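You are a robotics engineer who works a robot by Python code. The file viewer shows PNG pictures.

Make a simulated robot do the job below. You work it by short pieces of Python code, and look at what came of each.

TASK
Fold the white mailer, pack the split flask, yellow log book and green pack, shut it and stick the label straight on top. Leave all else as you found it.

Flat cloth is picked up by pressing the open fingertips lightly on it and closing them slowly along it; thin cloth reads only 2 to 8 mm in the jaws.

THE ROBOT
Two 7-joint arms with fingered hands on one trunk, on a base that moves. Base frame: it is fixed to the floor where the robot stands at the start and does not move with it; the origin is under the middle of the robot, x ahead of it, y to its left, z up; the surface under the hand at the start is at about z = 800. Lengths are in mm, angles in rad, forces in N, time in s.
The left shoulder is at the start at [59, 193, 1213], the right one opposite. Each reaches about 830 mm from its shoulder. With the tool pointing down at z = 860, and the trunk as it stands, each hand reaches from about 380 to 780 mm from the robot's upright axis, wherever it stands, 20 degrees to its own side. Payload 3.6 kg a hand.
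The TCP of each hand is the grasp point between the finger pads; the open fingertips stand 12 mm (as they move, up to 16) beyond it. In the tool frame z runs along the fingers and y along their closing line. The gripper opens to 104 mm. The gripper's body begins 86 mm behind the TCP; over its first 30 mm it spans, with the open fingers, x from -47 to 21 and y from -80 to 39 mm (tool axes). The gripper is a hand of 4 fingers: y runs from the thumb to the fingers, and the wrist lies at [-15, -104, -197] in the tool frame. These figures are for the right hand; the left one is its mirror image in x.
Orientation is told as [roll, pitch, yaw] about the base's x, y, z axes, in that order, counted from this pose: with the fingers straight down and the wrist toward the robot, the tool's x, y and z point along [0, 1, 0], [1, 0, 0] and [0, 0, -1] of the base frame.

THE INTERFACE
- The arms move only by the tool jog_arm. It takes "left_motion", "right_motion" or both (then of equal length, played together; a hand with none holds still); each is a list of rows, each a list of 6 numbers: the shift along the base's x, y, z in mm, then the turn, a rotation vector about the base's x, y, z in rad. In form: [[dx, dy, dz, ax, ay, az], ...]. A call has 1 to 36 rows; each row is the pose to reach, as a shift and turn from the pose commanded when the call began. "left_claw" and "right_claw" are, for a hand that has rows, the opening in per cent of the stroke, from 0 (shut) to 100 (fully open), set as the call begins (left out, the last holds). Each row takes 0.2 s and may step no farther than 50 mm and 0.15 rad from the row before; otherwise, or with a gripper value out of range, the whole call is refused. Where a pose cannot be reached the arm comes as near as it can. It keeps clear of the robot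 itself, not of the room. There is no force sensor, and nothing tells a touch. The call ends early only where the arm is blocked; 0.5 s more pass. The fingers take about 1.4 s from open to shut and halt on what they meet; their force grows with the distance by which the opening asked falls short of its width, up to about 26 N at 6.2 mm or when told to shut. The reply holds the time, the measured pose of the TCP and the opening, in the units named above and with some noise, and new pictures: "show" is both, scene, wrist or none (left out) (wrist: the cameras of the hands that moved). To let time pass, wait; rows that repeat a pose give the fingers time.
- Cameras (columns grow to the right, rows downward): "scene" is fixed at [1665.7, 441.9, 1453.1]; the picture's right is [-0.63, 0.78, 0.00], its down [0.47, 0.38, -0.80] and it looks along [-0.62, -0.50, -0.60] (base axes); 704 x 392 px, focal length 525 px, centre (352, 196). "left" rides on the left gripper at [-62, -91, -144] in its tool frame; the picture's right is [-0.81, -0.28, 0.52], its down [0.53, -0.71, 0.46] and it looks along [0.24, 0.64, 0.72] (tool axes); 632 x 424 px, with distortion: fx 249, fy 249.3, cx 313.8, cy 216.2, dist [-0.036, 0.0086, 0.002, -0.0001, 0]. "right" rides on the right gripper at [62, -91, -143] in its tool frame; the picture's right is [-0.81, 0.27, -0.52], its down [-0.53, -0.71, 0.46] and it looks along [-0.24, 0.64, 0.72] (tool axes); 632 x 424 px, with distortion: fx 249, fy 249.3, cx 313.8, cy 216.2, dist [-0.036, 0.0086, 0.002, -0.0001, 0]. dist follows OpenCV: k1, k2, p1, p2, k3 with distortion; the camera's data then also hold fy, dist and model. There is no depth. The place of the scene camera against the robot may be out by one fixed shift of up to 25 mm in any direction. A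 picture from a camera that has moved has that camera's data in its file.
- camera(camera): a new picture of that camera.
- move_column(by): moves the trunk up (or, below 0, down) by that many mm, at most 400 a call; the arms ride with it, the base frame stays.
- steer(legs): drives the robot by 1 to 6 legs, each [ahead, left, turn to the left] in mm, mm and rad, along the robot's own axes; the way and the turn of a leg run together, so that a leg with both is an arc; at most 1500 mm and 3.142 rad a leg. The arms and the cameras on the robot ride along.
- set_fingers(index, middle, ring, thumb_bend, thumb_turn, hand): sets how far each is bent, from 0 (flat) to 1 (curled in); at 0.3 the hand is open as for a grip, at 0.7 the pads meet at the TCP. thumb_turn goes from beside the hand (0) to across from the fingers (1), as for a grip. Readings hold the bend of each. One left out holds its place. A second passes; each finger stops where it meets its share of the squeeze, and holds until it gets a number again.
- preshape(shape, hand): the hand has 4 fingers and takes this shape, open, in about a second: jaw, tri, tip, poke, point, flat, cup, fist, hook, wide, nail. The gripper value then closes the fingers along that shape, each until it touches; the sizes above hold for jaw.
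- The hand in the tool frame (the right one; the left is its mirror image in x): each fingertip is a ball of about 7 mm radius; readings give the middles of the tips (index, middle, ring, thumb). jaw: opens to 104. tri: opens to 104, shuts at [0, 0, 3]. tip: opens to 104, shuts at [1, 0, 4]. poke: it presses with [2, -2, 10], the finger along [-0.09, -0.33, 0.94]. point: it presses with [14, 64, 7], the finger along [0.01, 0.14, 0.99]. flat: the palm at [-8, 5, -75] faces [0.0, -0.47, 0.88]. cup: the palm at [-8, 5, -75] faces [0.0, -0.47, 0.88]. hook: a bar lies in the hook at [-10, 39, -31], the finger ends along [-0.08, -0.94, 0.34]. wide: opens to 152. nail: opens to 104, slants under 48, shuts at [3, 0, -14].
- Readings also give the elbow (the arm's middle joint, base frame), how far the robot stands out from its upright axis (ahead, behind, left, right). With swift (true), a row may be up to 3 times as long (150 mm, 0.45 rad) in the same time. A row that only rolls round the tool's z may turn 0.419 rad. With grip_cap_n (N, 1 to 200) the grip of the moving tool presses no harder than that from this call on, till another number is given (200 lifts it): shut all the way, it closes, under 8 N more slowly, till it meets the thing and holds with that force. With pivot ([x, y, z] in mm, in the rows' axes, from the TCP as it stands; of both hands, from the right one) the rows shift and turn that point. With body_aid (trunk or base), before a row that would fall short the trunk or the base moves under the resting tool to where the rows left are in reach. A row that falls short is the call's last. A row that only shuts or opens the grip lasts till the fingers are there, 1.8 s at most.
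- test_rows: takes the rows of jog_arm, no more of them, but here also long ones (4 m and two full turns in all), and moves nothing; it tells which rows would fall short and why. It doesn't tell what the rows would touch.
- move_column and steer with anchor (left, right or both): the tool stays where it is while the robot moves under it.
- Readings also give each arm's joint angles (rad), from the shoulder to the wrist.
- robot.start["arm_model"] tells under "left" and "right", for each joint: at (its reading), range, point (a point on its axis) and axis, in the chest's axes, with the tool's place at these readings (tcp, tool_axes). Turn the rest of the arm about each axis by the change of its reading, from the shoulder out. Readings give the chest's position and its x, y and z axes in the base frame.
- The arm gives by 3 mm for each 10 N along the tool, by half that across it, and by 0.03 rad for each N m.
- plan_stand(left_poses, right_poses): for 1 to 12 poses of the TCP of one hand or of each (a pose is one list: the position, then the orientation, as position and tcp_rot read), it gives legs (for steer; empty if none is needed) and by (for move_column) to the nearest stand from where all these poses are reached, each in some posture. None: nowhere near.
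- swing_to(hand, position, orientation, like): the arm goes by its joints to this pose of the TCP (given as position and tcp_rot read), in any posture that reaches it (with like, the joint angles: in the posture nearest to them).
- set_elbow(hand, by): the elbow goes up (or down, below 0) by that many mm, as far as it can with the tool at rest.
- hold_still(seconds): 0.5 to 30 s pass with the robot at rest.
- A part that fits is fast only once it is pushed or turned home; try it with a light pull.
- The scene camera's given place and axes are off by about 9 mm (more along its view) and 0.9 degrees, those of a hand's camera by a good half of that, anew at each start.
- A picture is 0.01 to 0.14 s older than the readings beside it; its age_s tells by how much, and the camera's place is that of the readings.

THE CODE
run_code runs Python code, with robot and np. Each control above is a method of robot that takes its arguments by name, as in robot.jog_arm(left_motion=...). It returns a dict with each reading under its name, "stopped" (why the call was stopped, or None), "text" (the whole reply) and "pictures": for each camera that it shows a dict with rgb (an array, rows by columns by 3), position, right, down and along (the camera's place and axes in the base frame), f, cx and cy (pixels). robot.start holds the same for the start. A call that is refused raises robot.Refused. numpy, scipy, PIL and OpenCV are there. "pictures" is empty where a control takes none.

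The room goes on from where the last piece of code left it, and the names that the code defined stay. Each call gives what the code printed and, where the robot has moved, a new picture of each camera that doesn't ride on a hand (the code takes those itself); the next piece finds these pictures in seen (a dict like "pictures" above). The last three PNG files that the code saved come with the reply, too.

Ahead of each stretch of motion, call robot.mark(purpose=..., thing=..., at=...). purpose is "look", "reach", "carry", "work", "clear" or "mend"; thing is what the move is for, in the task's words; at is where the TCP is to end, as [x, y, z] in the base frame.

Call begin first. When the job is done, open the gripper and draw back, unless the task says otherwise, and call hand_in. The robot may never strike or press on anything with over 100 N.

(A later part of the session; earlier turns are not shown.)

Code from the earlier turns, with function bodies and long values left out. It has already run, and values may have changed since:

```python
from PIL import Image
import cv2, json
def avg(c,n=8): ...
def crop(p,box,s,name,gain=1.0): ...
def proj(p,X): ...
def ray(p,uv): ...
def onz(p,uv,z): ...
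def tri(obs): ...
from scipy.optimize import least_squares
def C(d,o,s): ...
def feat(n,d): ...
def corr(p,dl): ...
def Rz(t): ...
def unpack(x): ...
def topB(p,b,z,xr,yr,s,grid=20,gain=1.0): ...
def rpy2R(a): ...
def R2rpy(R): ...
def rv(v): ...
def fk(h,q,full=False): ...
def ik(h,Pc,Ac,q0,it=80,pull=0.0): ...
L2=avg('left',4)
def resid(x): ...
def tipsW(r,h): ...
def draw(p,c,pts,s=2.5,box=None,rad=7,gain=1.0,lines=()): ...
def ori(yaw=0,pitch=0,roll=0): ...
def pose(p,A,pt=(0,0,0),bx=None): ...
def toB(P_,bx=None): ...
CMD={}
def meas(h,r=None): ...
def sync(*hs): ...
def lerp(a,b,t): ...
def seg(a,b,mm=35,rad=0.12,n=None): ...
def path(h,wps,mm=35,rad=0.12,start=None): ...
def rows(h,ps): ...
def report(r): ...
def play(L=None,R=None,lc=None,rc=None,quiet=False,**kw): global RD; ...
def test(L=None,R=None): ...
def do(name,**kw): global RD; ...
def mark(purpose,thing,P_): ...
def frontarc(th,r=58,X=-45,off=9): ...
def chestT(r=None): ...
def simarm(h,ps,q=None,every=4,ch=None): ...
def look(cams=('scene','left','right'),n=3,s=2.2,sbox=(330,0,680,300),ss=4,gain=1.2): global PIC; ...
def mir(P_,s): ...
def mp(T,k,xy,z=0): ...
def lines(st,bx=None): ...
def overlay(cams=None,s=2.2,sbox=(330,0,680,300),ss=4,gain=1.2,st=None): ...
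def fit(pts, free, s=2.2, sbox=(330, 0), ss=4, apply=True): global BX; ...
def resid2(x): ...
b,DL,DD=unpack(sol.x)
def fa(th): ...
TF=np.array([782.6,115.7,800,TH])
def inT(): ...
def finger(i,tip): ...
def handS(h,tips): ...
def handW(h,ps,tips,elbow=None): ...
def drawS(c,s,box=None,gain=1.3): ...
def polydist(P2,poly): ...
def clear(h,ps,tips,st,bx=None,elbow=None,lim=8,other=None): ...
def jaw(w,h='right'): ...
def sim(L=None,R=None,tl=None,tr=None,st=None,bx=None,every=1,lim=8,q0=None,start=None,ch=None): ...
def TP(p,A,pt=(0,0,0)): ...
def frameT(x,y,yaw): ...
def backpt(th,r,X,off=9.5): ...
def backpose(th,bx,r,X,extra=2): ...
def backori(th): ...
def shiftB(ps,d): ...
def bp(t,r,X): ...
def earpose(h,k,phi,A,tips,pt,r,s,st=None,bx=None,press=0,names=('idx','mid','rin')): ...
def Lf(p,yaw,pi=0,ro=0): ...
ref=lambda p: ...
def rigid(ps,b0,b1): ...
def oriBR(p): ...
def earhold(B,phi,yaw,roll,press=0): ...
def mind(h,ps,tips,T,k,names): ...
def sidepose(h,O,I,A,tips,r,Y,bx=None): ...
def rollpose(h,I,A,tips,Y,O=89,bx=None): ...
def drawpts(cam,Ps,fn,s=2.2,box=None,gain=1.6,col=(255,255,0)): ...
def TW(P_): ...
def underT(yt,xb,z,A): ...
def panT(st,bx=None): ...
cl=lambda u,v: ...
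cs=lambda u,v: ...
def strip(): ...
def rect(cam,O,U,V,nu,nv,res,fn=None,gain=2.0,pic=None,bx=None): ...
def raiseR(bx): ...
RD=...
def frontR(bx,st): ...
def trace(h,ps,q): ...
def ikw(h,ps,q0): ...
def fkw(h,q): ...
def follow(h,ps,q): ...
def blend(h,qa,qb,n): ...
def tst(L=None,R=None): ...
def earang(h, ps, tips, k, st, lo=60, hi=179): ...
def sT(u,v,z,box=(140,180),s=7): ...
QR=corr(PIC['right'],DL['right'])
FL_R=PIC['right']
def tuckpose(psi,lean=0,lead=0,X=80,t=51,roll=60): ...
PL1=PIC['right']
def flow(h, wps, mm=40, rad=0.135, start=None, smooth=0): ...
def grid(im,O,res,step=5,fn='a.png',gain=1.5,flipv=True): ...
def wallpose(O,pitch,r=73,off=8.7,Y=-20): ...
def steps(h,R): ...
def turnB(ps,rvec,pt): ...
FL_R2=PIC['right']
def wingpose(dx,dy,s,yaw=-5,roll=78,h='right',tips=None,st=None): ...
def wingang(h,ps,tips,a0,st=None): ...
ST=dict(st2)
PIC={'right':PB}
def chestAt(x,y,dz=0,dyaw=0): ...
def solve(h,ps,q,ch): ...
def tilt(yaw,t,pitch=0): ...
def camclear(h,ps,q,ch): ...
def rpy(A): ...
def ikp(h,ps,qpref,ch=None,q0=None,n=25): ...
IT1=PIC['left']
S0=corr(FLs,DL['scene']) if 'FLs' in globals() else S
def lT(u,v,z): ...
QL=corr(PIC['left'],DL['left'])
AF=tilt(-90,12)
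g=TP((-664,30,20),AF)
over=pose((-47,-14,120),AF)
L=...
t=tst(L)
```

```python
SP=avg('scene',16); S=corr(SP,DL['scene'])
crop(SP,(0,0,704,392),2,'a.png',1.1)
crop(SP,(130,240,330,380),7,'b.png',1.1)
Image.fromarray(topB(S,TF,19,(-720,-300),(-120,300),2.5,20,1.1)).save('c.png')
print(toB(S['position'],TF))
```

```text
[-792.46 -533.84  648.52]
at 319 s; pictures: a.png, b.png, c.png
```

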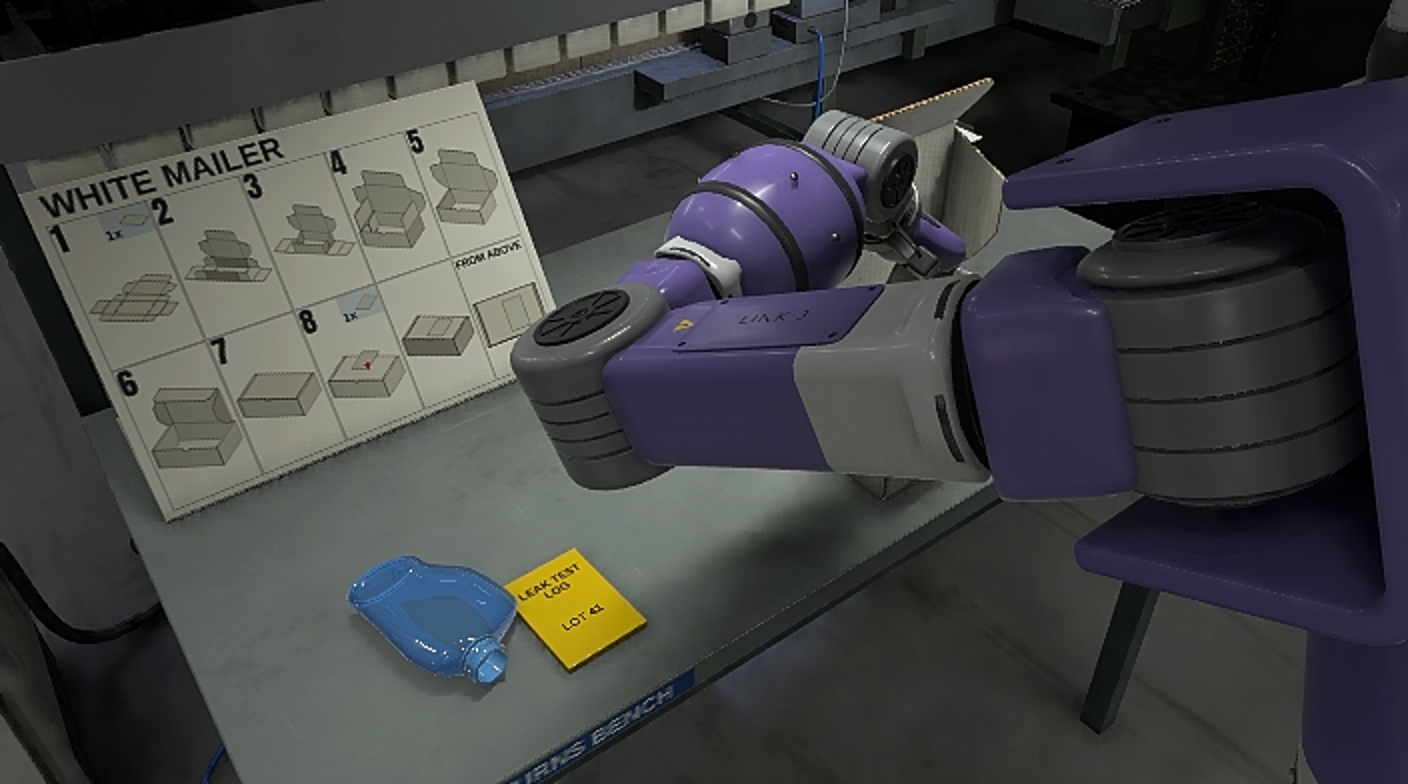

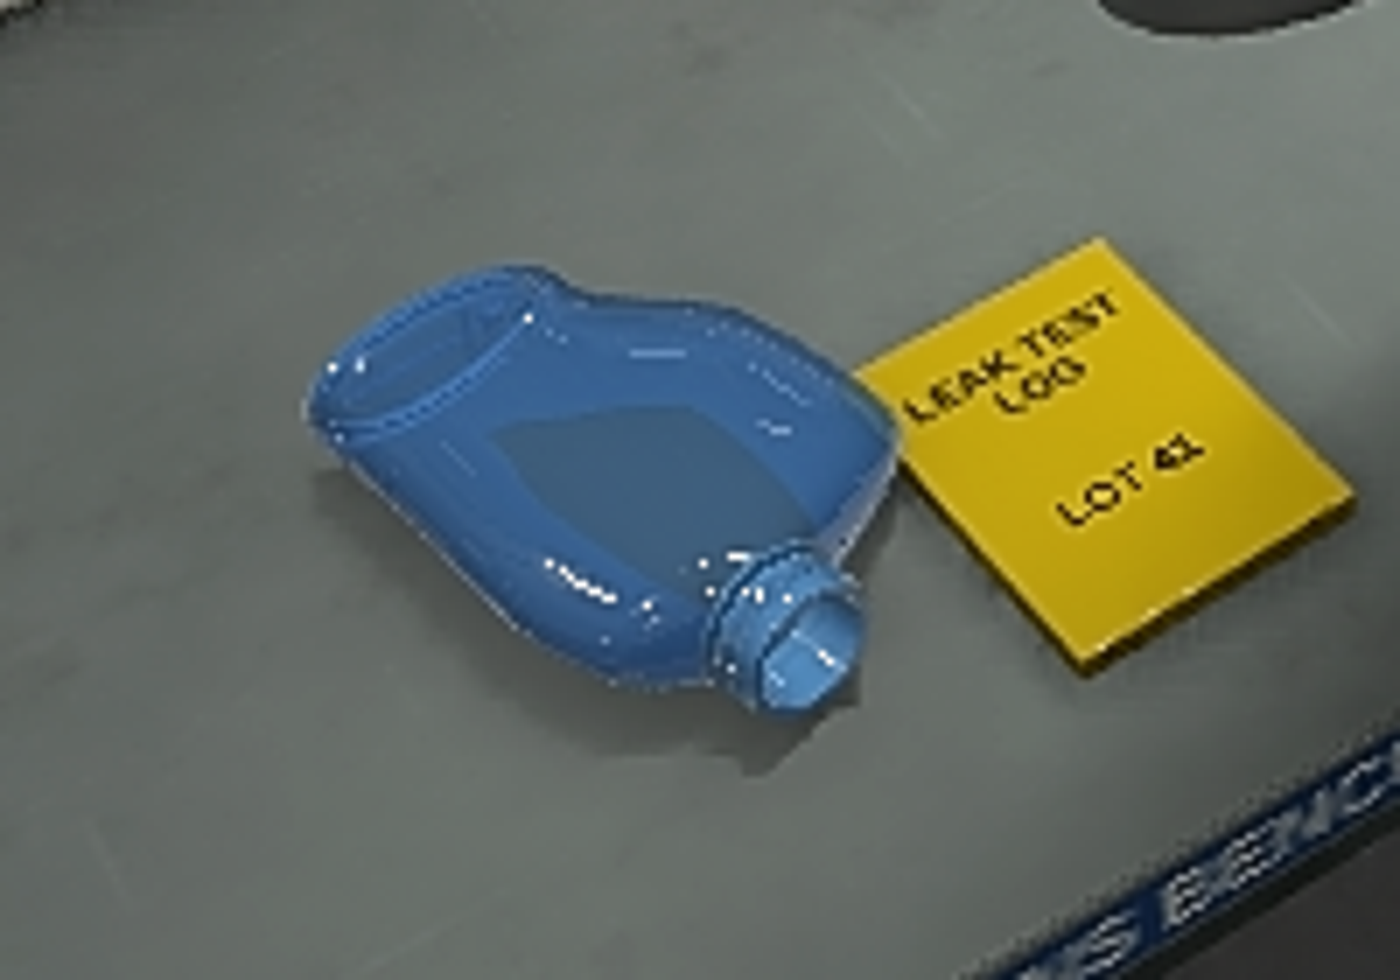

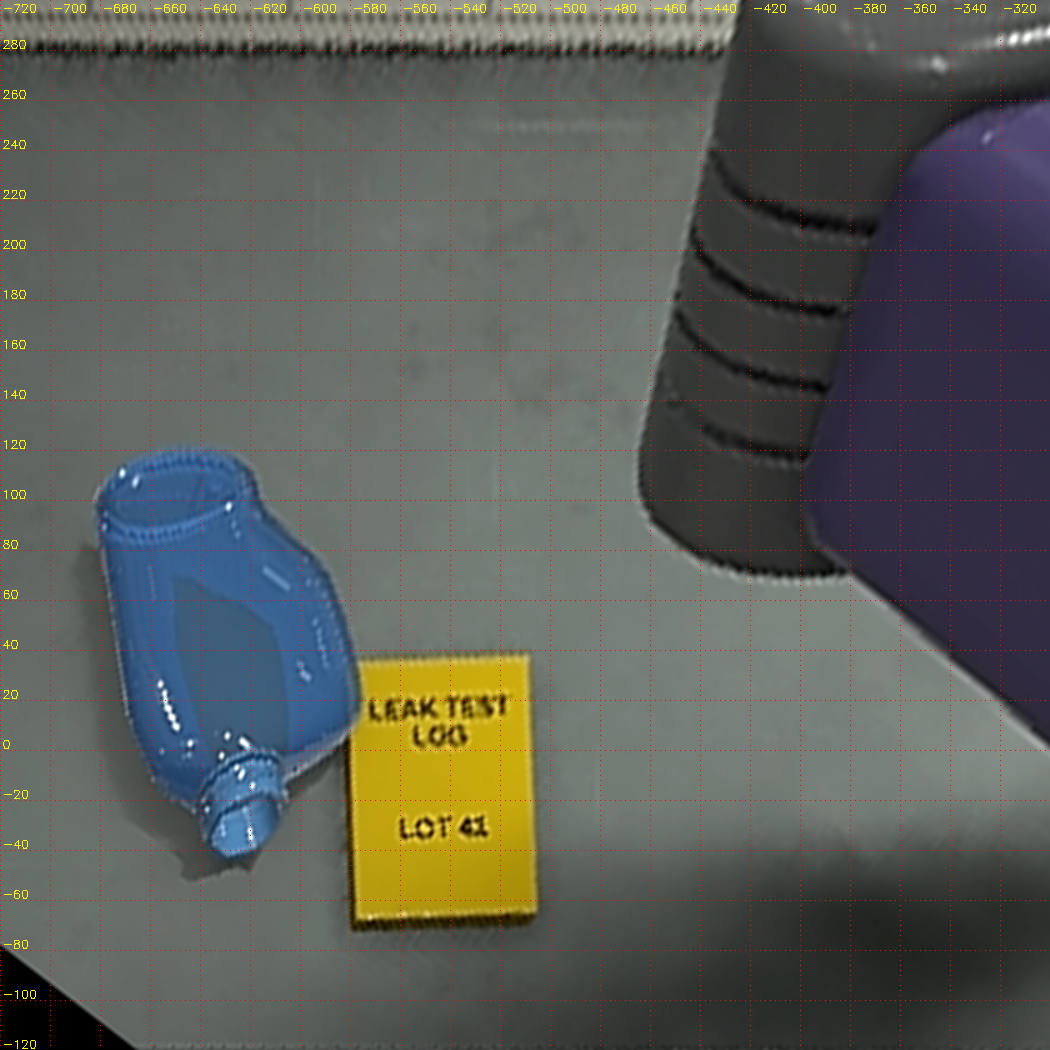

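```python
c=TW((-640,40,20))
for k,v in list(globals().items()):
    if isinstance(v,dict):
        if 'rgb' in v and 'position' in v: print(k,v['rgb'].shape,toB(v['position'],TF).round(0),proj(v,c).round(0))
        else:
            for kk,vv in v.items():
                if isinstance(vv,dict) and 'rgb' in vv and 'position' in vv and vv['rgb'].shape[1]==632:
                    uv=proj(vv,c)
                    if 0<uv[0]<632 and 0<uv[1]<424: print(k,kk,toB(vv['position'],TF).round(0),uv.round(0))
print({k:v for k,v in RD.items() if k not in('text','pictures')})
```

```text
P right [302. 281. 326.] [345.  56.]
S0 (392, 704, 3) [-792. -534.  649.] [214. 310.]
L0 (424, 632, 3) [475.  37. 258.] [329. -27.]
R0 (424, 632, 3) [302. 281. 326.] [345.  56.]
L2 (424, 632, 3) [-204. -225.  257.] [148. 300.]
S2 (392, 704, 3) [-776. -533.  653.] [201. 315.]
S (392, 704, 3) [-792. -534.  649.] [214. 310.]
PB (424, 632, 3) [258. -51. 268.] [188. 342.]
P0 right [ 313. -120.  104.] [397.  43.]
PA (424, 632, 3) [258. -53. 269.] [190. 342.]
QL (424, 632, 3) [-754.  -80.  248.] [349. 279.]
QR (424, 632, 3) [  73. -147.  180.] [368.  23.]
FL_R (424, 632, 3) [128. -74. 227.] [339.  77.]
PL1 (424, 632, 3) [ 92.  19. 395.] [200. 410.]
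QF (424, 632, 3) [129. -73. 227.] [335.  79.]
FL_R2 (424, 632, 3) [133. -72. 228.] [341.  81.]
LAB1 (424, 632, 3) [258. -53. 269.] [190. 342.]
PC (424, 632, 3) [258. -51. 269.] [189. 342.]
IT1 (424, 632, 3) [-631. -170.  291.] [372. 360.]
IT2 (424, 632, 3) [-755.  -77.  244.] [350. 276.]
SP (392, 704, 3) [-776. -533.  653.] [201. 315.]
{'stopped': None, 'time': 319.1, 'left_position': [944.0, 71.0, 921.1], 'left_tcp_rot': [0.212, 0.0, 2.92], 'left_gripper_width': 0.2, 'left_shape': 'jaw', 'left_bend': [0.7, 0.71, 0.71, 0.69, 1.0], 'left_fingertips': [[-6.3, 3.6, 4.2], [10.8, 4.1, 4.4], [28.3, 4.0, 0.2], [0.1, -10.3, 2.8]], 'left_joint angles': [1.546, 0.45, -1.356, 1.857, 1.14, -1.016, -0.264], 'left_elbow': [1339.3, 97.5, 1092.7], 'right_position': [624.1, 247.1, 950.4], 'right_tcp_rot': [0.002, -0.314, -1.432], 'right_gripper_width': 47.3, 'right_shape': 'jaw', 'right_bend': [0.52, 0.52, 0.52, 0.52, 1.0], 'right_fingertips': [[6.6, 29.6, 4.2], [-11.8, 30.8, 3.0], [-28.2, 30.7, -0.1], [0.0, -31.6, 2.8]], 'right_joint angles': [0.023, 0.583, 0.911, 2.053, 1.422, -1.353, -0.668], 'right_elbow': [759.7, 599.2, 975.4], "left joints allow a turn about the tool's z of": [2.967, -2.269], 'trunk travel left (down, up)': [-443.0, 93.0], 'robot x, y, heading': [1125.1, 489.8, -1.816], 'stands out': [486.0, 260.0, 365.0, 563.0], 'chest position': [1115.7, 448.0, 1221.5], 'chest axes': [[-0.2239, -0.8858, -0.4065], [0.9695, -0.2451, 0.0001], [-0.0997, -0.3941, 0.9137]]}
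at 319 s; pictures: none, as the robot has not moved
```

```python
crop(QL,(220,170,480,380),5,'a.png',1.3)
crop(IT1,(200,220,500,424),4.5,'b.png',1.3)
crop(S0,(130,240,330,380),7,'c.png',1.1)
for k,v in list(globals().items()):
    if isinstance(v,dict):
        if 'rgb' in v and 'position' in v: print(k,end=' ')
```

```text
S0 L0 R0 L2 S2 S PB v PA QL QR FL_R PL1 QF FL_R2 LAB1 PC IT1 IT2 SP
at 319 s; pictures: a.png, b.png, c.png
```

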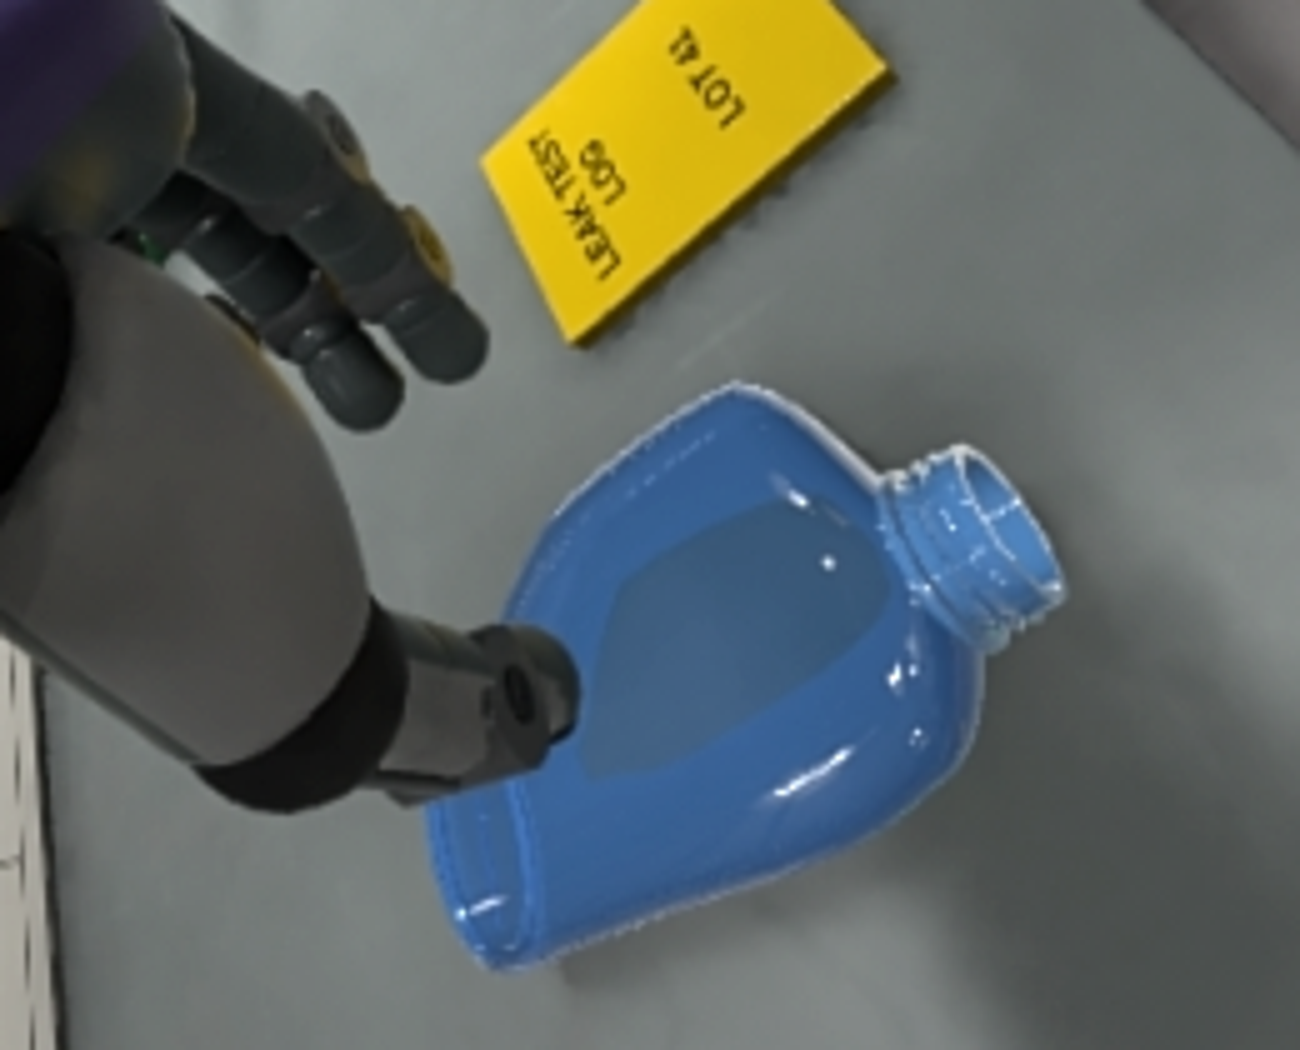

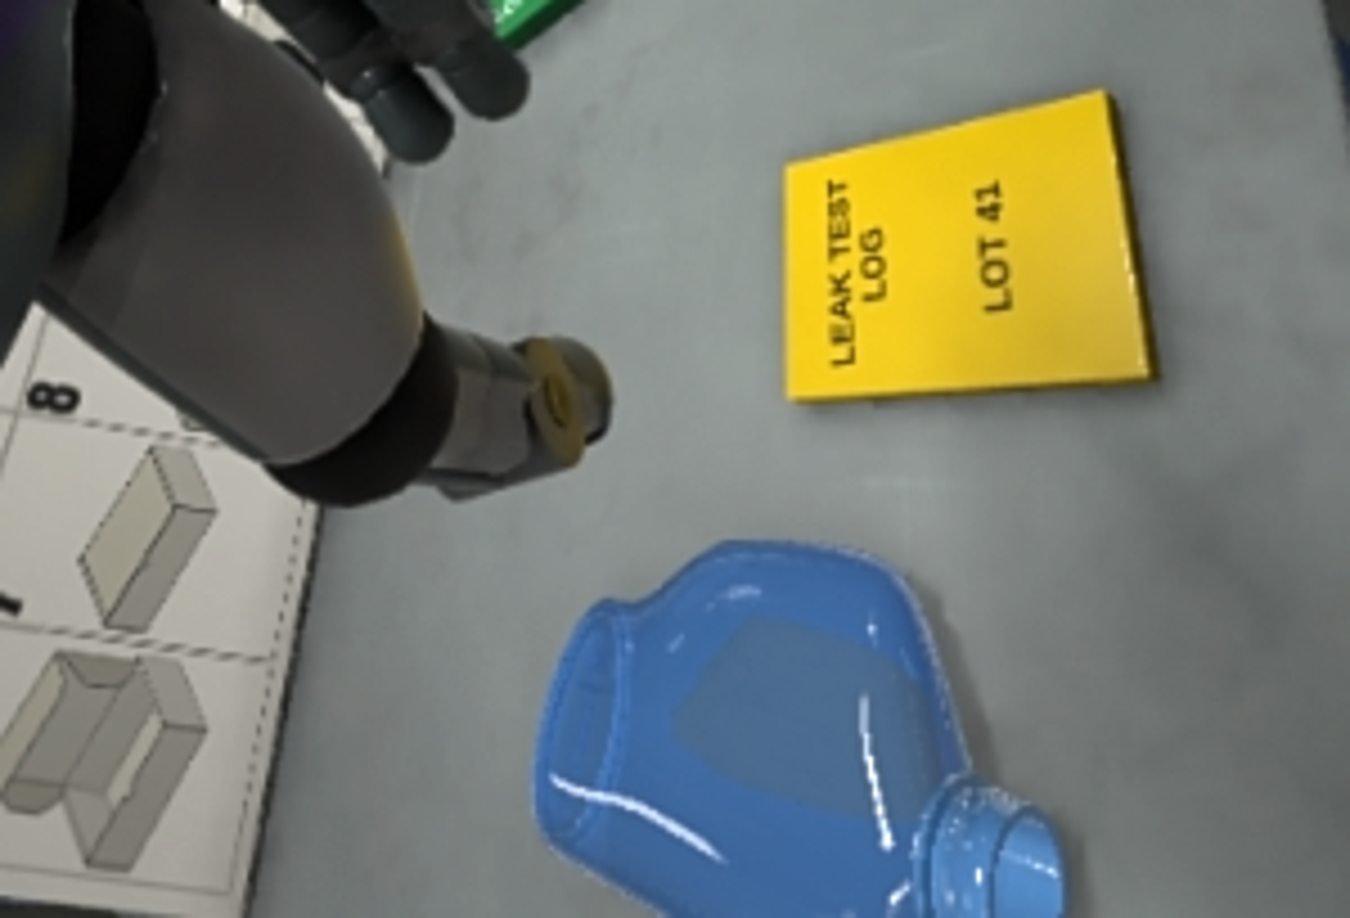

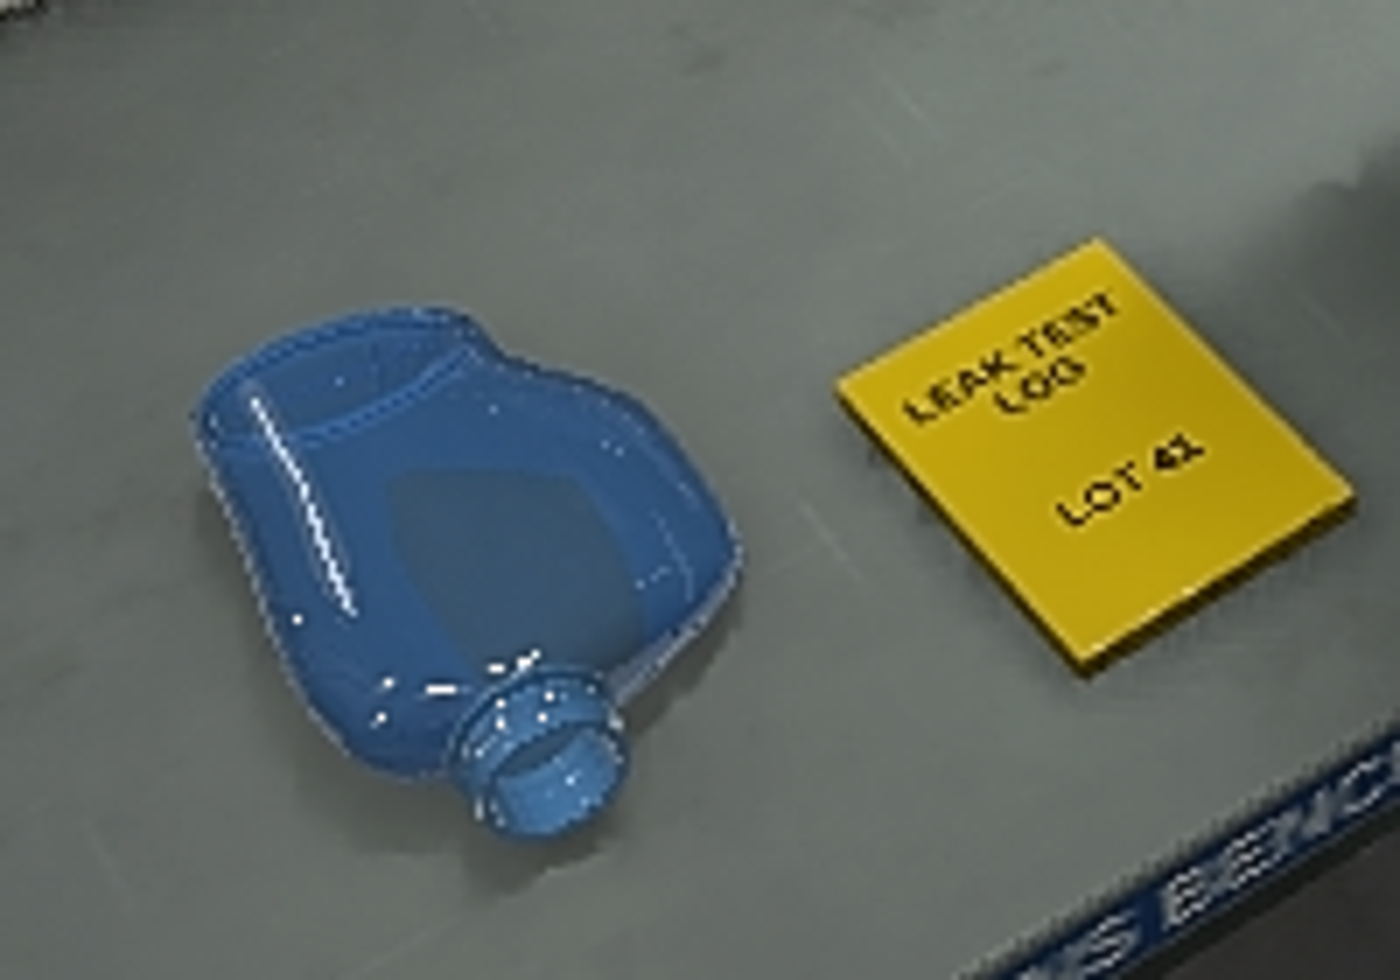

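```python
c=TW((-670,20,20))
V={'S0':(S0,'scene'),'QL':(QL,'left'),'IT1':(IT1,'left'),'L2':(L2,'left'),'FL_R':(FL_R,'right'),'FL_R2':(FL_R2,'right'),'QR':(QR,'right'),'PL1':(PL1,'right')}
ims=[]
for k,(p,cam) in V.items():
    uv=proj(p,c); d=np.linalg.norm(np.array(p['position'])-c); r=p['f']*110/d*1.2
    box=tuple(int(v) for v in (uv[0]-r,uv[1]-r,uv[0]+r,uv[1]+r))
    im=Image.fromarray(p['rgb']).crop(box).resize((400,400),Image.BICUBIC); a=(np.array(im)*1.3).clip(0,255).astype(np.uint8); cv2.putText(a,k,(5,20),0,0.7,(255,255,0),2); ims.append(a)
Image.fromarray(np.vstack([np.hstack(ims[:4]),np.hstack(ims[4:])])).save('a.png')
```

```text
at 319 s; pictures: a.png
```

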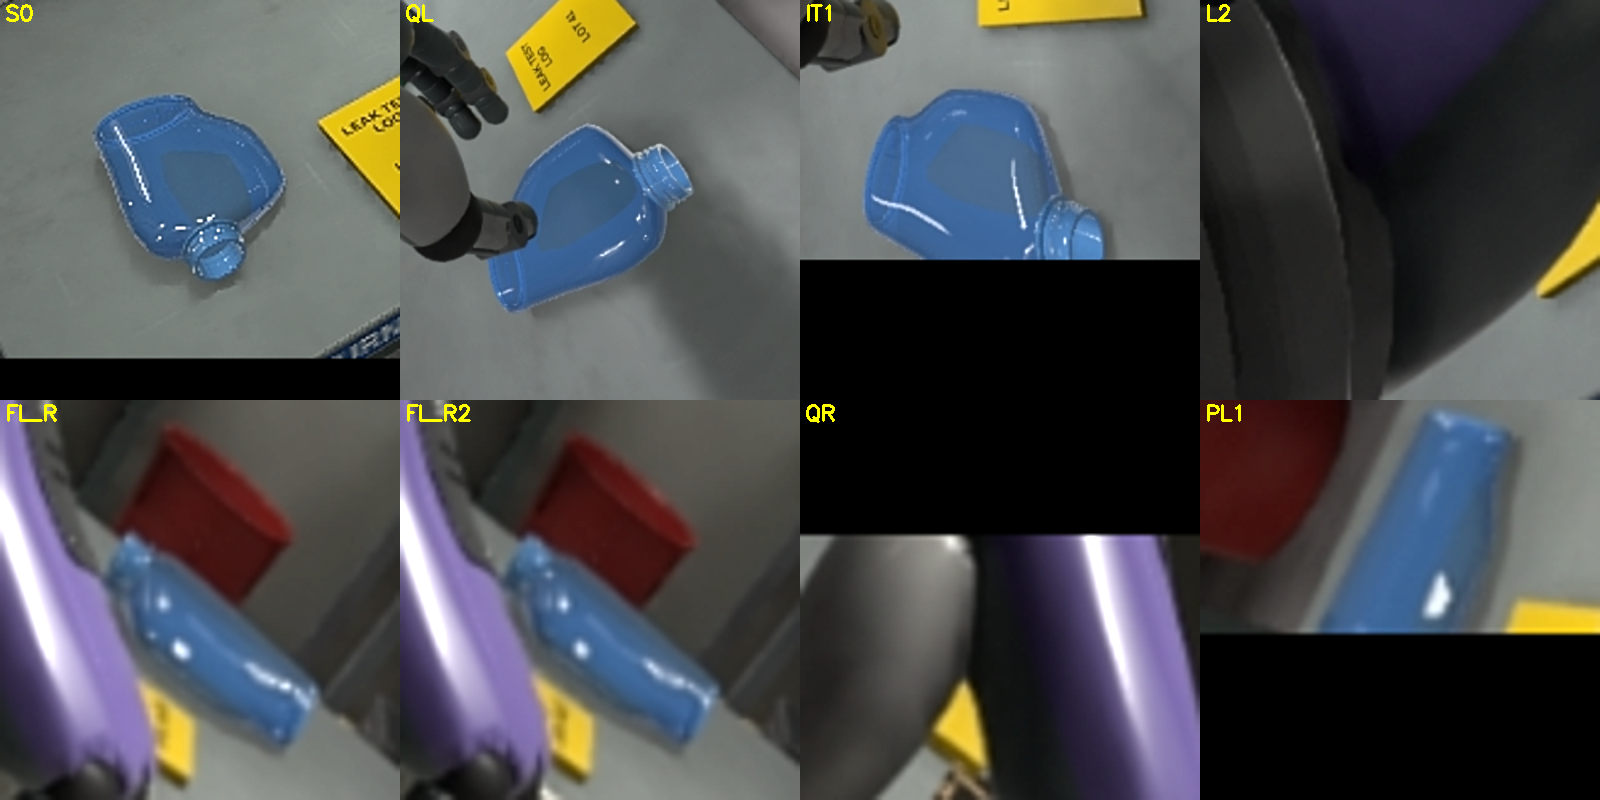

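```python
def bluemask(p,up=4):
    a=cv2.resize(p['rgb'].astype(np.float32),None,fx=up,fy=up,interpolation=cv2.INTER_CUBIC)
    b=(a[...,2]-a[...,0])/(a.sum(-1)+30); g=a[...,1]-a[...,0]
    m=((b>0.075)&(g>8)).astype(np.uint8)
    return m
from scipy import ndimage as ndi
MK={}
cen=TW((-670,20,20))
def flaskmask(p,cen):
    m=bluemask(p); m=ndi.binary_closing(m,iterations=3); lab,n=ndi.label(m); uv=(proj(p,cen)*4).astype(int)
    sub=lab[max(uv[1]-60,0):uv[1]+60,max(uv[0]-60,0):uv[0]+60]; k=np.bincount(sub[sub>0]).argmax()
    return ndi.binary_fill_holes(lab==k)
VV={'S0':S0,'QL':QL,'IT1':IT1,'FL_R':FL_R,'FL_R2':FL_R2}
for k,p in VV.items(): MK[k]=flaskmask(p,cen)
# book corners as a check of which pictures already hold the correction
bk=np.array([[-37.25,-52.25],[37.25,-52.25],[37.25,52.25],[-37.25,52.25]])@Rz(np.radians(2))[:2,:2].T+[-537,-5]
bkW=TW(np.c_[bk,np.full(4,6.3)])
ims=[]
for k,p in VV.items():
    cam='scene' if k=='S0' else 'right' if k[0]=='F' else 'left'
    uv=proj(p,TW((-620,20,10))); d=np.linalg.norm(np.array(p['position'])-cen); r=p['f']*150/d*1.2
    box=tuple(int(v) for v in (uv[0]-r,uv[1]-r,uv[0]+r,uv[1]+r)); s=500/(box[2]-box[0])
    a=np.array(Image.fromarray(p['rgb']).crop(box).resize((500,500),Image.BICUBIC)).copy()
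    for q,col in ((p,(255,0,0)),(corr(p,DL[cam]),(0,255,0))):
        for u in (proj(q,bkW)-box[:2])*s: cv2.circle(a,(int(u[0]),int(u[1])),3,col,-1)
    cs,_=cv2.findContours(MK[k].astype(np.uint8),cv2.RETR_EXTERNAL,cv2.CHAIN_APPROX_NONE)
    for u in (((cs[0][:,0]+0.5)/4-box[:2])*s)[::6]: cv2.circle(a,(int(u[0]),int(u[1])),1,(255,255,0),-1)
    ims.append(a)
ims.append(ims[0]*0)
Image.fromarray(np.vstack([np.hstack(ims[:3]),np.hstack(ims[3:])])).save('a.png')
```

```text
at 319 s; pictures: a.png
```

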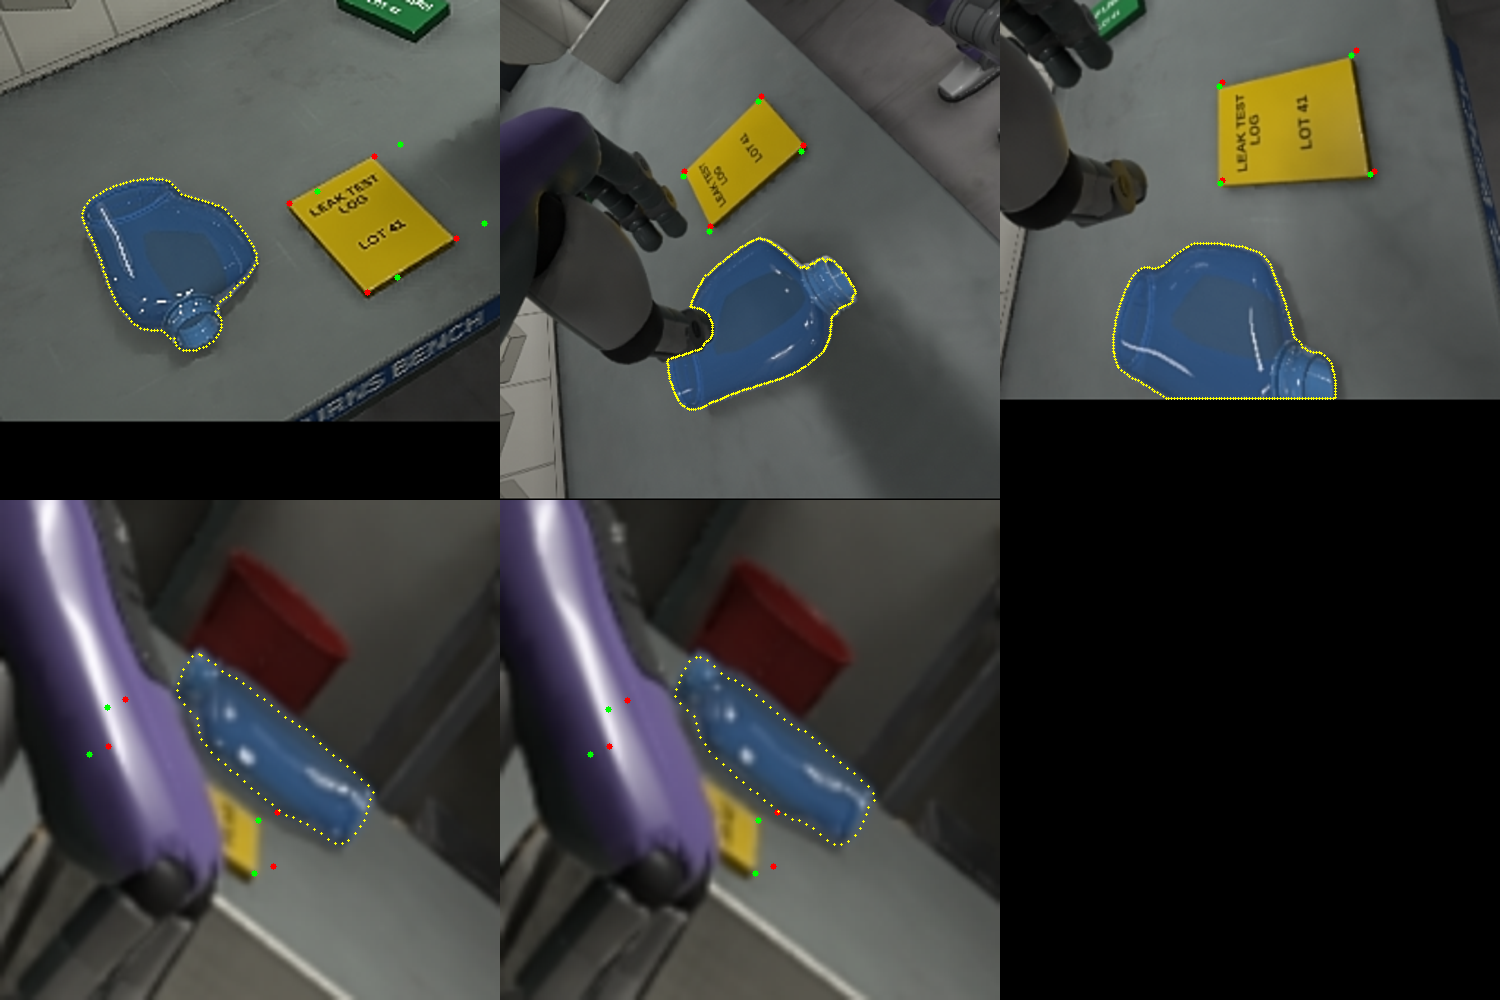

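```python
from scipy.interpolate import PchipInterpolator as PC_
CAMS={'S0':S0,'QL':QL,'IT1':corr(IT1,DL['left']),'FL_R':corr(FL_R,DL['right'])}
def contour(mk,p,n=90,occl=True):
    cs,_=cv2.findContours(mk.astype(np.uint8),cv2.RETR_EXTERNAL,cv2.CHAIN_APPROX_NONE); c=max(cs,key=len)[:,0]
    c=(c[np.linspace(0,len(c)-1,n).astype(int)]+0.5)/4
    ok=c[:,1]<p['rgb'].shape[0]-2
    return c[ok]
CT={k:contour(MK[k],CAMS[k],40 if k[0]=='F' else 90) for k in CAMS}
c=CT['QL']; CT['QL']=c[~((np.hypot(c[:,0]-327,c[:,1]-309)<16)|((c[:,0]<327)&(c[:,1]>294)&(c[:,1]<333)))]
SK=np.array([0,5,18,32,48,70,92,104,112,118.])
x0=np.r_[-668,82,20,-2,0,0, [-28,-33,-34,-35,-36,-38,-38,-32,-24,-16], [28,33,33,42,52,54,54,42,28,16], [13,17,18,19,20,20,20,19,18,16], 2.3,2.3,16,20,1.0]
th=np.linspace(0,2*np.pi,28,endpoint=False)
def fmodel(x):
    xl,xr,hh=x[6:16],x[16:26],x[26:36]; nl,nr,rn,ln,sc=x[36:41]
    s=np.r_[0,2,5,np.arange(9,100,4.),100,102,104,106,108,110,112,114,116,118]
    L_,R_,H=[PC_(SK,v)(s)[:,None] for v in (xl,xr,hh)]
    cs,sn=np.cos(th),np.sin(th); n=np.where(cs>0,nr,nl)
    X=np.where(cs>0,R_,-L_)*np.sign(cs)*np.abs(cs)**(2/n); Z=H*np.sign(sn)*np.abs(sn)**(2/n)
    P1=np.stack([X,-(s*sc)[:,None]+0*X,Z],-1)
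    s2=118*sc+np.linspace(0,ln,7); P2=np.stack([rn*cs+0*s2[:,None],-s2[:,None]+0*cs,rn*sn+0*s2[:,None]],-1)
    return np.vstack([P1,P2])
def fpose(P_,ps):
    R_=Rz(np.radians(ps[3]))@rv([np.radians(ps[4]),0,0])@rv([0,np.radians(ps[5]),0]); return P_@R_.T+ps[:3]
def sdist(uv,c):
    # union of hulls of neighbouring sections, by support functions
    an=np.linspace(0,2*np.pi,72,endpoint=False); D=np.stack([np.cos(an),np.sin(an)])
    h=(uv@D).max(1); h=np.maximum(h[1:],h[:-1]); return ((c@D)[:,None,:]-h[None]).max(2).min(1)
def fres(x):
    P_=fpose(fmodel(x),x[:6]); W=TW(P_); r=[]
    for i,(k,p) in enumerate(CAMS.items()):
        uv=proj(p,W)+x[41+2*i:43+2*i]; r+=list(sdist(uv,CT[k])+0.3*0)
    r+=[P_[...,2].min()*2]; r+=list((x[6:36]-x0[6:36])*0.04); r+=list(np.diff(x[26:36]-x0[26:36])*0.5); r+=list((x[36:38]-2.3)*0.5); r+=list(x[41:]*1.5)
    return np.array(r)
so=least_squares(fres,np.r_[x0,np.zeros(8)],loss='soft_l1',f_scale=0.6,diff_step=None,x_scale=np.r_[np.ones(36),.1,.1,1,1,.02,np.ones(8)],max_nfev=25)
xf=so.x; print(xf[:6].round(1)); print(SK*xf[40]); print(xf[6:36].reshape(3,10).round(1)); print(xf[36:].round(2),np.sqrt(np.mean(so.fun[:300]**2)))
```

```text
code241:18: RuntimeWarning: divide by zero encountered in power
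  X=np.where(cs>0,R_,-L_)*np.sign(cs)*np.abs(cs)**(2/n); Z=H*np.sign(sn)*np.abs(sn)**(2/n)
code241:18: RuntimeWarning: invalid value encountered in multiply
  X=np.where(cs>0,R_,-L_)*np.sign(cs)*np.abs(cs)**(2/n); Z=H*np.sign(sn)*np.abs(sn)**(2/n)
[-673.2  111.2   19.6    3.4    2.4    4.7]
[  0.     6.24  22.45  39.9   59.86  87.29 114.73 129.69 139.67 147.15]
[[-29.2 -29.9 -32.1 -34.6 -39.  -43.  -38.7 -26.1 -29.5 -10.4]
 [ 28.5  36.5  36.9  48.5  54.8  53.7  44.4  37.   27.4  15.7]
 [ 16.   19.3  18.9  18.1  17.1  15.9   0.8   0.1   0.3  -0.6]]
[ 2.35  1.58  4.97 18.2   1.25 -1.02  0.65 -0.11 -0.35 -0.67  1.07 -0.34  0.38] 0.9109943421706169
at 319 s; pictures: none, as the robot has not moved
```

```python
a=[topB(CAMS[k],TF,19,(-740,-590),(-80,120),3,20,1.2) for k in ('S0','QL','IT1')]
Image.fromarray(np.hstack(a)).save('a.png')
```

```text
at 319 s; pictures: a.png
```

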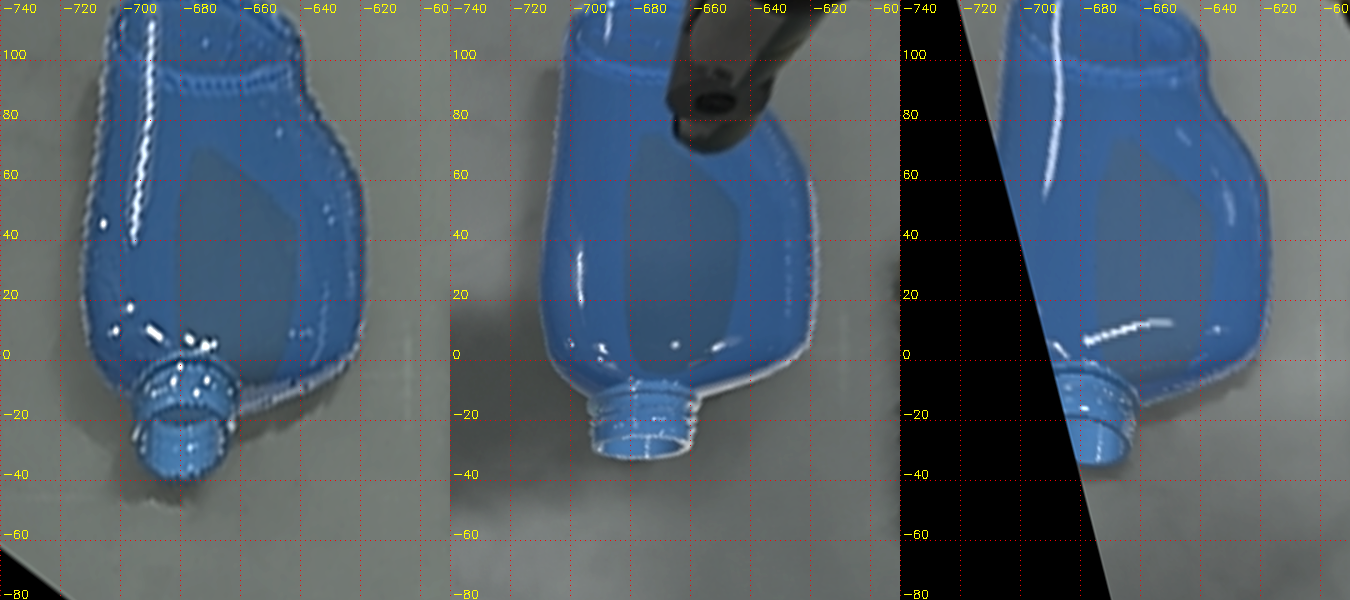

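```python
x0=np.r_[-672,110,20,-2,0,0, [-26,-30,-31,-32,-33,-35,-35,-33,-26,-16], [26,31,32,42,53,57,56,54,42,18], [14,17,18,19,20,20,20,19,18,16], 2.3,2.3,16,20,1.0]
so=least_squares(fres,np.r_[x0,np.zeros(8)],loss='soft_l1',f_scale=0.6,x_scale=np.r_[np.ones(36),.1,.1,1,1,.02,np.ones(8)],max_nfev=30)
xf=so.x; print(xf[:6].round(1)); print(SK*xf[40]); print(xf[6:36].reshape(3,10).round(1)); print(xf[36:].round(2),np.sqrt(np.mean(so.fun[:280]**2)))
FM=fmodel(xf)
def flaskfit(views,ps0,free=(0,1,3)):
    def un(y):
        ps=np.array(ps0,float); ps[list(free)]=y; return ps
    def f(y):
        W=TW(fpose(FM,un(y))); return np.concatenate([sdist(proj(p,W),c) for p,c in views])
    s_=least_squares(f,np.array(ps0,float)[list(free)],loss='soft_l1',f_scale=0.6); print(un(s_.x).round(1),np.sqrt(np.mean(s_.fun**2)).round(2)); return un(s_.x)
cS=contour(flaskmask(S,TW((-635,40,20))),S)
flaskfit([(S0,CT['S0'])],xf[:6])
FP=flaskfit([(S,cS)],np.r_[-653,103,xf[2],13,xf[4:6]])
flaskfit([(S,cS)],FP,(0,1,3,4,5))
P_=fpose(FM,FP)
for i in range(0,len(P_),2): print(i,FM[i,0,1].round(0),'L',P_[i,14].round(0),'R',P_[i,0].round(0),'z',P_[i,:,2].min().round(0),P_[i,:,2].max().round(0))
```

```text
[-671.1  113.4   18.3   -2.6   -0.1    6.9]
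[  0.     5.17  18.61  33.09  49.63  72.38  95.13 107.53 115.81 122.01]
[[-25.4 -31.1 -31.8 -32.1 -33.1 -35.6 -36.4 -33.7 -29.3 -18.9]
 [ 26.7  35.2  36.5  46.7  57.8  60.   59.9  53.7  37.1  20.4]
 [ 13.   17.1  17.   16.6  16.5  15.8  16.1  16.2  18.3  17.7]]
[ 2.13  1.78 15.19 20.62  1.03 -1.08  0.21 -0.21 -0.45 -0.92  0.81 -0.3   0.56] 0.3748347063790344
[-672.6  114.    18.3   -2.6   -0.1    6.9] 0.27
[-653.1  108.7   18.3   12.6   -0.1    6.9] 0.44
[-653.3  108.7   18.3   12.8    0.2    5.7] 0.38
0 0.0 L [-678.  103.   21.] R [-627.  114.   15.] z 5.0 32.0
2 -5.0 L [-682.   97.   22.] R [-618.  111.   14.] z 1.0 36.0
4 -13.0 L [-681.   89.   22.] R [-615.  103.   14.] z 1.0 36.0
6 -22.0 L [-679.   81.   22.] R [-612.   96.   14.] z 1.0 36.0
8 -30.0 L [-678.   72.   22.] R [-604.   89.   13.] z 1.0 35.0
10 -38.0 L [-676.   64.   22.] R [-596.   82.   12.] z 1.0 35.0
12 -47.0 L [-675.   56.   22.] R [-588.   76.   12.] z 1.0 35.0
14 -55.0 L [-674.   48.   22.] R [-584.   68.   11.] z 1.0 35.0
16 -63.0 L [-673.   40.   23.] R [-582.   60.   11.] z 1.0 35.0
18 -71.0 L [-672.   31.   23.] R [-579.   52.   11.] z 2.0 35.0
20 -80.0 L [-671.   23.   23.] R [-578.   44.   11.] z 2.0 35.0
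22 -88.0 L [-669.   15.   23.] R [-576.   36.   11.] z 2.0 35.0
24 -96.0 L [-667.    7.   23.] R [-574.   28.   11.] z 1.0 35.0
26 -103.0 L [-664.    0.   23.] R [-576.   20.   12.] z 2.0 35.0
28 -108.0 L [-662.   -4.   22.] R [-578.   15.   12.] z 2.0 35.0
30 -112.0 L [-660.   -7.   22.] R [-583.   10.   13.] z 1.0 36.0
32 -116.0 L [-656.  -11.   22.] R [-592.    4.   14.] z -0.0 37.0
34 -120.0 L [-649.  -13.   21.] R [-601.   -3.   15.] z 0.0 37.0
36 -122.0 L [-641.  -14.   20.] R [-612.   -7.   17.] z 3.0 34.0
38 -129.0 L [-640.  -20.   20.] R [-610.  -14.   17.] z 3.0 34.0
40 -136.0 L [-638.  -27.   20.] R [-609.  -21.   17.] z 3.0 34.0
42 -143.0 L [-637.  -34.   20.] R [-607.  -27.   17.] z 3.0 34.0
at 319 s; pictures: none, as the robot has not moved
```

```python
def fT(xl,s,z=0): return fpose(np.array([xl,-s,z]),FP)
sg=66
pl=fT(-35,sg+1); pr=fT(60,sg-1); print(pl.round(1),pr.round(1))
yawg=14
cg=(pl+pr)/2
GF=TP((cg[0],cg[1],12.5),ori(-90+yawg,0,0))
for w in (94,120):
    print(w,toB(jaw(w,'left')@GF[1].T+GF[0],TF).round(1).tolist())
print('book corners',bk.round(1).tolist())
HF=TP((cg[0]+8,cg[1]-2,95),ori(-90+yawg,0,0))
W1=pose((-190,-14,135),tilt(-88,10))
L=flow('left',[W1,TP((-520,35,135),tilt(-80,3)),HF],mm=46)
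print(len(L),steps('left',L),tst(L+[GF]))
q=sim(L=L+[GF],tl=jaw(104,'left'),every=2,lim=15)
print(q['left'].round(2),camclear('left',HF,q['left'],chestT())[0])
# flask in the tool frame
FW=TW(fpose(FM,FP)).reshape(-1,3); FTool=(FW-GF[0])@GF[1]; print(FTool.min(0).round(1),FTool.max(0).round(1))
for t in (0,6,12):
  for Z in (15,40,70,100,120):
    ps=pose((-47,3,Z),tilt(-88.6,t)); qq,e=ikw('left',ps,np.array(RD['left_joint angles'])); el=camclear('left',ps,qq,chestT())[1]
    f=toB(FTool@ps[1].T+ps[0])
    print(t,Z,round(e),clear('left',ps,jaw(104,'left'),ST,None,el,15),f.min(0).round(0),f.max(0).round(0))
```

```text
[-672.4   35.7   22.6] [-580.8   58.2   11.2]
94 [[-572.7, 54.2, 7.8], [-576.9, 70.7, 7.8], [-579.8, 86.5, 11.8], [-680.0, 33.7, 8.8]]
120 [[-560.1, 57.4, 8.5], [-564.2, 73.9, 8.5], [-567.1, 89.6, 12.5], [-692.6, 30.5, 9.5]]
book corners [[-572.4, -58.5], [-497.9, -55.9], [-501.6, 48.5], [-576.1, 45.9]]
11 [41.94  0.03] every row is in reach
0  L q4=1.9 q6=-1.0 {}
2  L q4=2.0 q6=-1.0 {}
4  L q4=1.9 q6=-1.0 {}
6  L q4=1.8 q6=-1.1 {}
8  L q4=1.5 q6=-1.2 {}
10  L q4=1.2 q6=-1.3 {}
11  L q4=1.0 q6=-1.2 {table: th6:-1}
[ 1.32  1.02 -1.17  1.    2.07 -1.2  -1.63] -24
[-76.7 -49.2 -24.6] [66.9 47.  12.5]
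0 15 0 {'base': 'th6:-1i', 'EBl': 'th6:7i', 'EFl': 'th5:9i', 'Ol': 'th6:10i', 'Il': 'th6:5o', 'table': 'th6:1'} [-95. -74.   2.] [ 0. 69. 40.]
0 40 0 {'EBl': 'th6:7i', 'EFl': 'th6:9i', 'Ol': 'th6:10i', 'Il': 'th6:5o'} [-95. -74.  27.] [ 0. 69. 65.]
0 70 0 {'T': 'wrist:14i', 'EBl': 'th6:7i', 'EFl': 'th6:11i', 'Ol': 'th6:11i', 'Il': 'th6:6o'} [-95. -74.  57.] [ 0. 69. 95.]
0 100 0 {'T': 'wrist:8i', 'Ol': 'th6:13i', 'Il': 'th6:9o'} [-95. -74.  87.] [  0.  69. 125.]
0 120 0 {'T': 'flange:5i'} [-95. -74. 107.] [  0.  69. 145.]
6 15 0 {'base': 'th6:-1i', 'EBl': 'th6:7i', 'EFl': 'th5:9i', 'Ol': 'th6:10i', 'Il': 'th6:5o', 'table': 'th6:1'} [-95. -75.  -3.] [ 0. 69. 45.]
6 40 0 {'EBl': 'th6:7i', 'EFl': 'th5:9i', 'Ol': 'th6:10i', 'Il': 'th6:5o'} [-95. -75.  22.] [ 0. 69. 70.]
6 70 0 {'EBl': 'th6:7i', 'EFl': 'th5:11i', 'Ol': 'th6:11i', 'Il': 'th6:6o'} [-95. -75.  52.] [  0.  69. 100.]
6 100 0 {'Ol': 'th6:13i', 'Il': 'th6:8o'} [-95. -75.  82.] [  0.  69. 130.]
6 120 0 {} [-95. -75. 102.] [  0.  69. 150.]
12 15 0 {'base': 'th6:-1i', 'EBl': 'th6:7i', 'EFl': 'th5:9i', 'Ol': 'th6:10i', 'Il': 'th6:5o', 'table': 'th6:1'} [-95. -76. -10.] [ 0. 69. 50.]
12 40 0 {'EBl': 'th6:7i', 'EFl': 'th5:10i', 'Ol': 'th6:10i', 'Il': 'th6:5o'} [-95. -76.  15.] [ 0. 69. 75.]
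12 70 0 {'EBl': 'th6:7i', 'EFl': 'th5:11i', 'Ol': 'th6:11i', 'Il': 'th6:6o'} [-95. -76.  45.] [  0.  69. 105.]
12 100 0 {'Ol': 'th6:13i', 'Il': 'th6:8o'} [-95. -76.  75.] [  0.  69. 135.]
12 120 0 {} [-95. -76.  95.] [  0.  69. 155.]
at 319 s; pictures: scene
```

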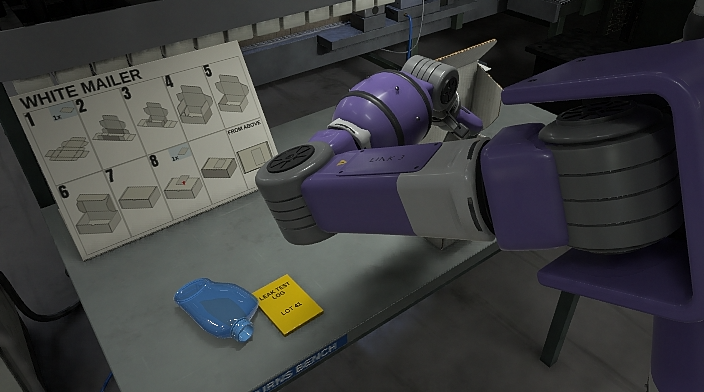

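```python
mark('mend','split flask',GF)
ok=play(L,lc=100)
look(('scene','left'),n=4,sbox=(110,130,400,380),ss=4)
```

```text
left tcp [-494.8   40.5   94. ] err [-0.1 -0.4 -1. ] [-1. -5. -3.] w 96.7 bend [0.32, 0.3, 0.3, 0.35, 0.97] elbow [-591. -251.  337.]
   tips [[-440.3, 45.9, 89.5], [-438.9, 63.0, 90.2], [-442.2, 80.8, 93.9], [-553.0, 27.9, 92.8]] q [ 1.4   1.14 -1.1   1.23  2.03 -1.28 -1.44]
right tcp [ 304.9 -117.1  150.6] err [-0.2  0.3  0. ] [0. 0. 0.] w 47.3 bend [0.52, 0.52, 0.52, 0.52, 1.0] elbow [ 249. -490.  175.]
   tips [[288.5, -91.8, 155.8], [305.5, -84.7, 157.2], [321.2, -79.9, 160.1], [315.1, -144.5, 138.2]] q [ 0.02  0.58  0.91  2.05  1.42 -1.35 -0.67]
t 321.8 stopped None chest [-132. -419.  421.] {"left joints allow a turn about the tool's z of": [1.745, -4.014]}
at 324 s; pictures: scene, scene.png, left.png
```

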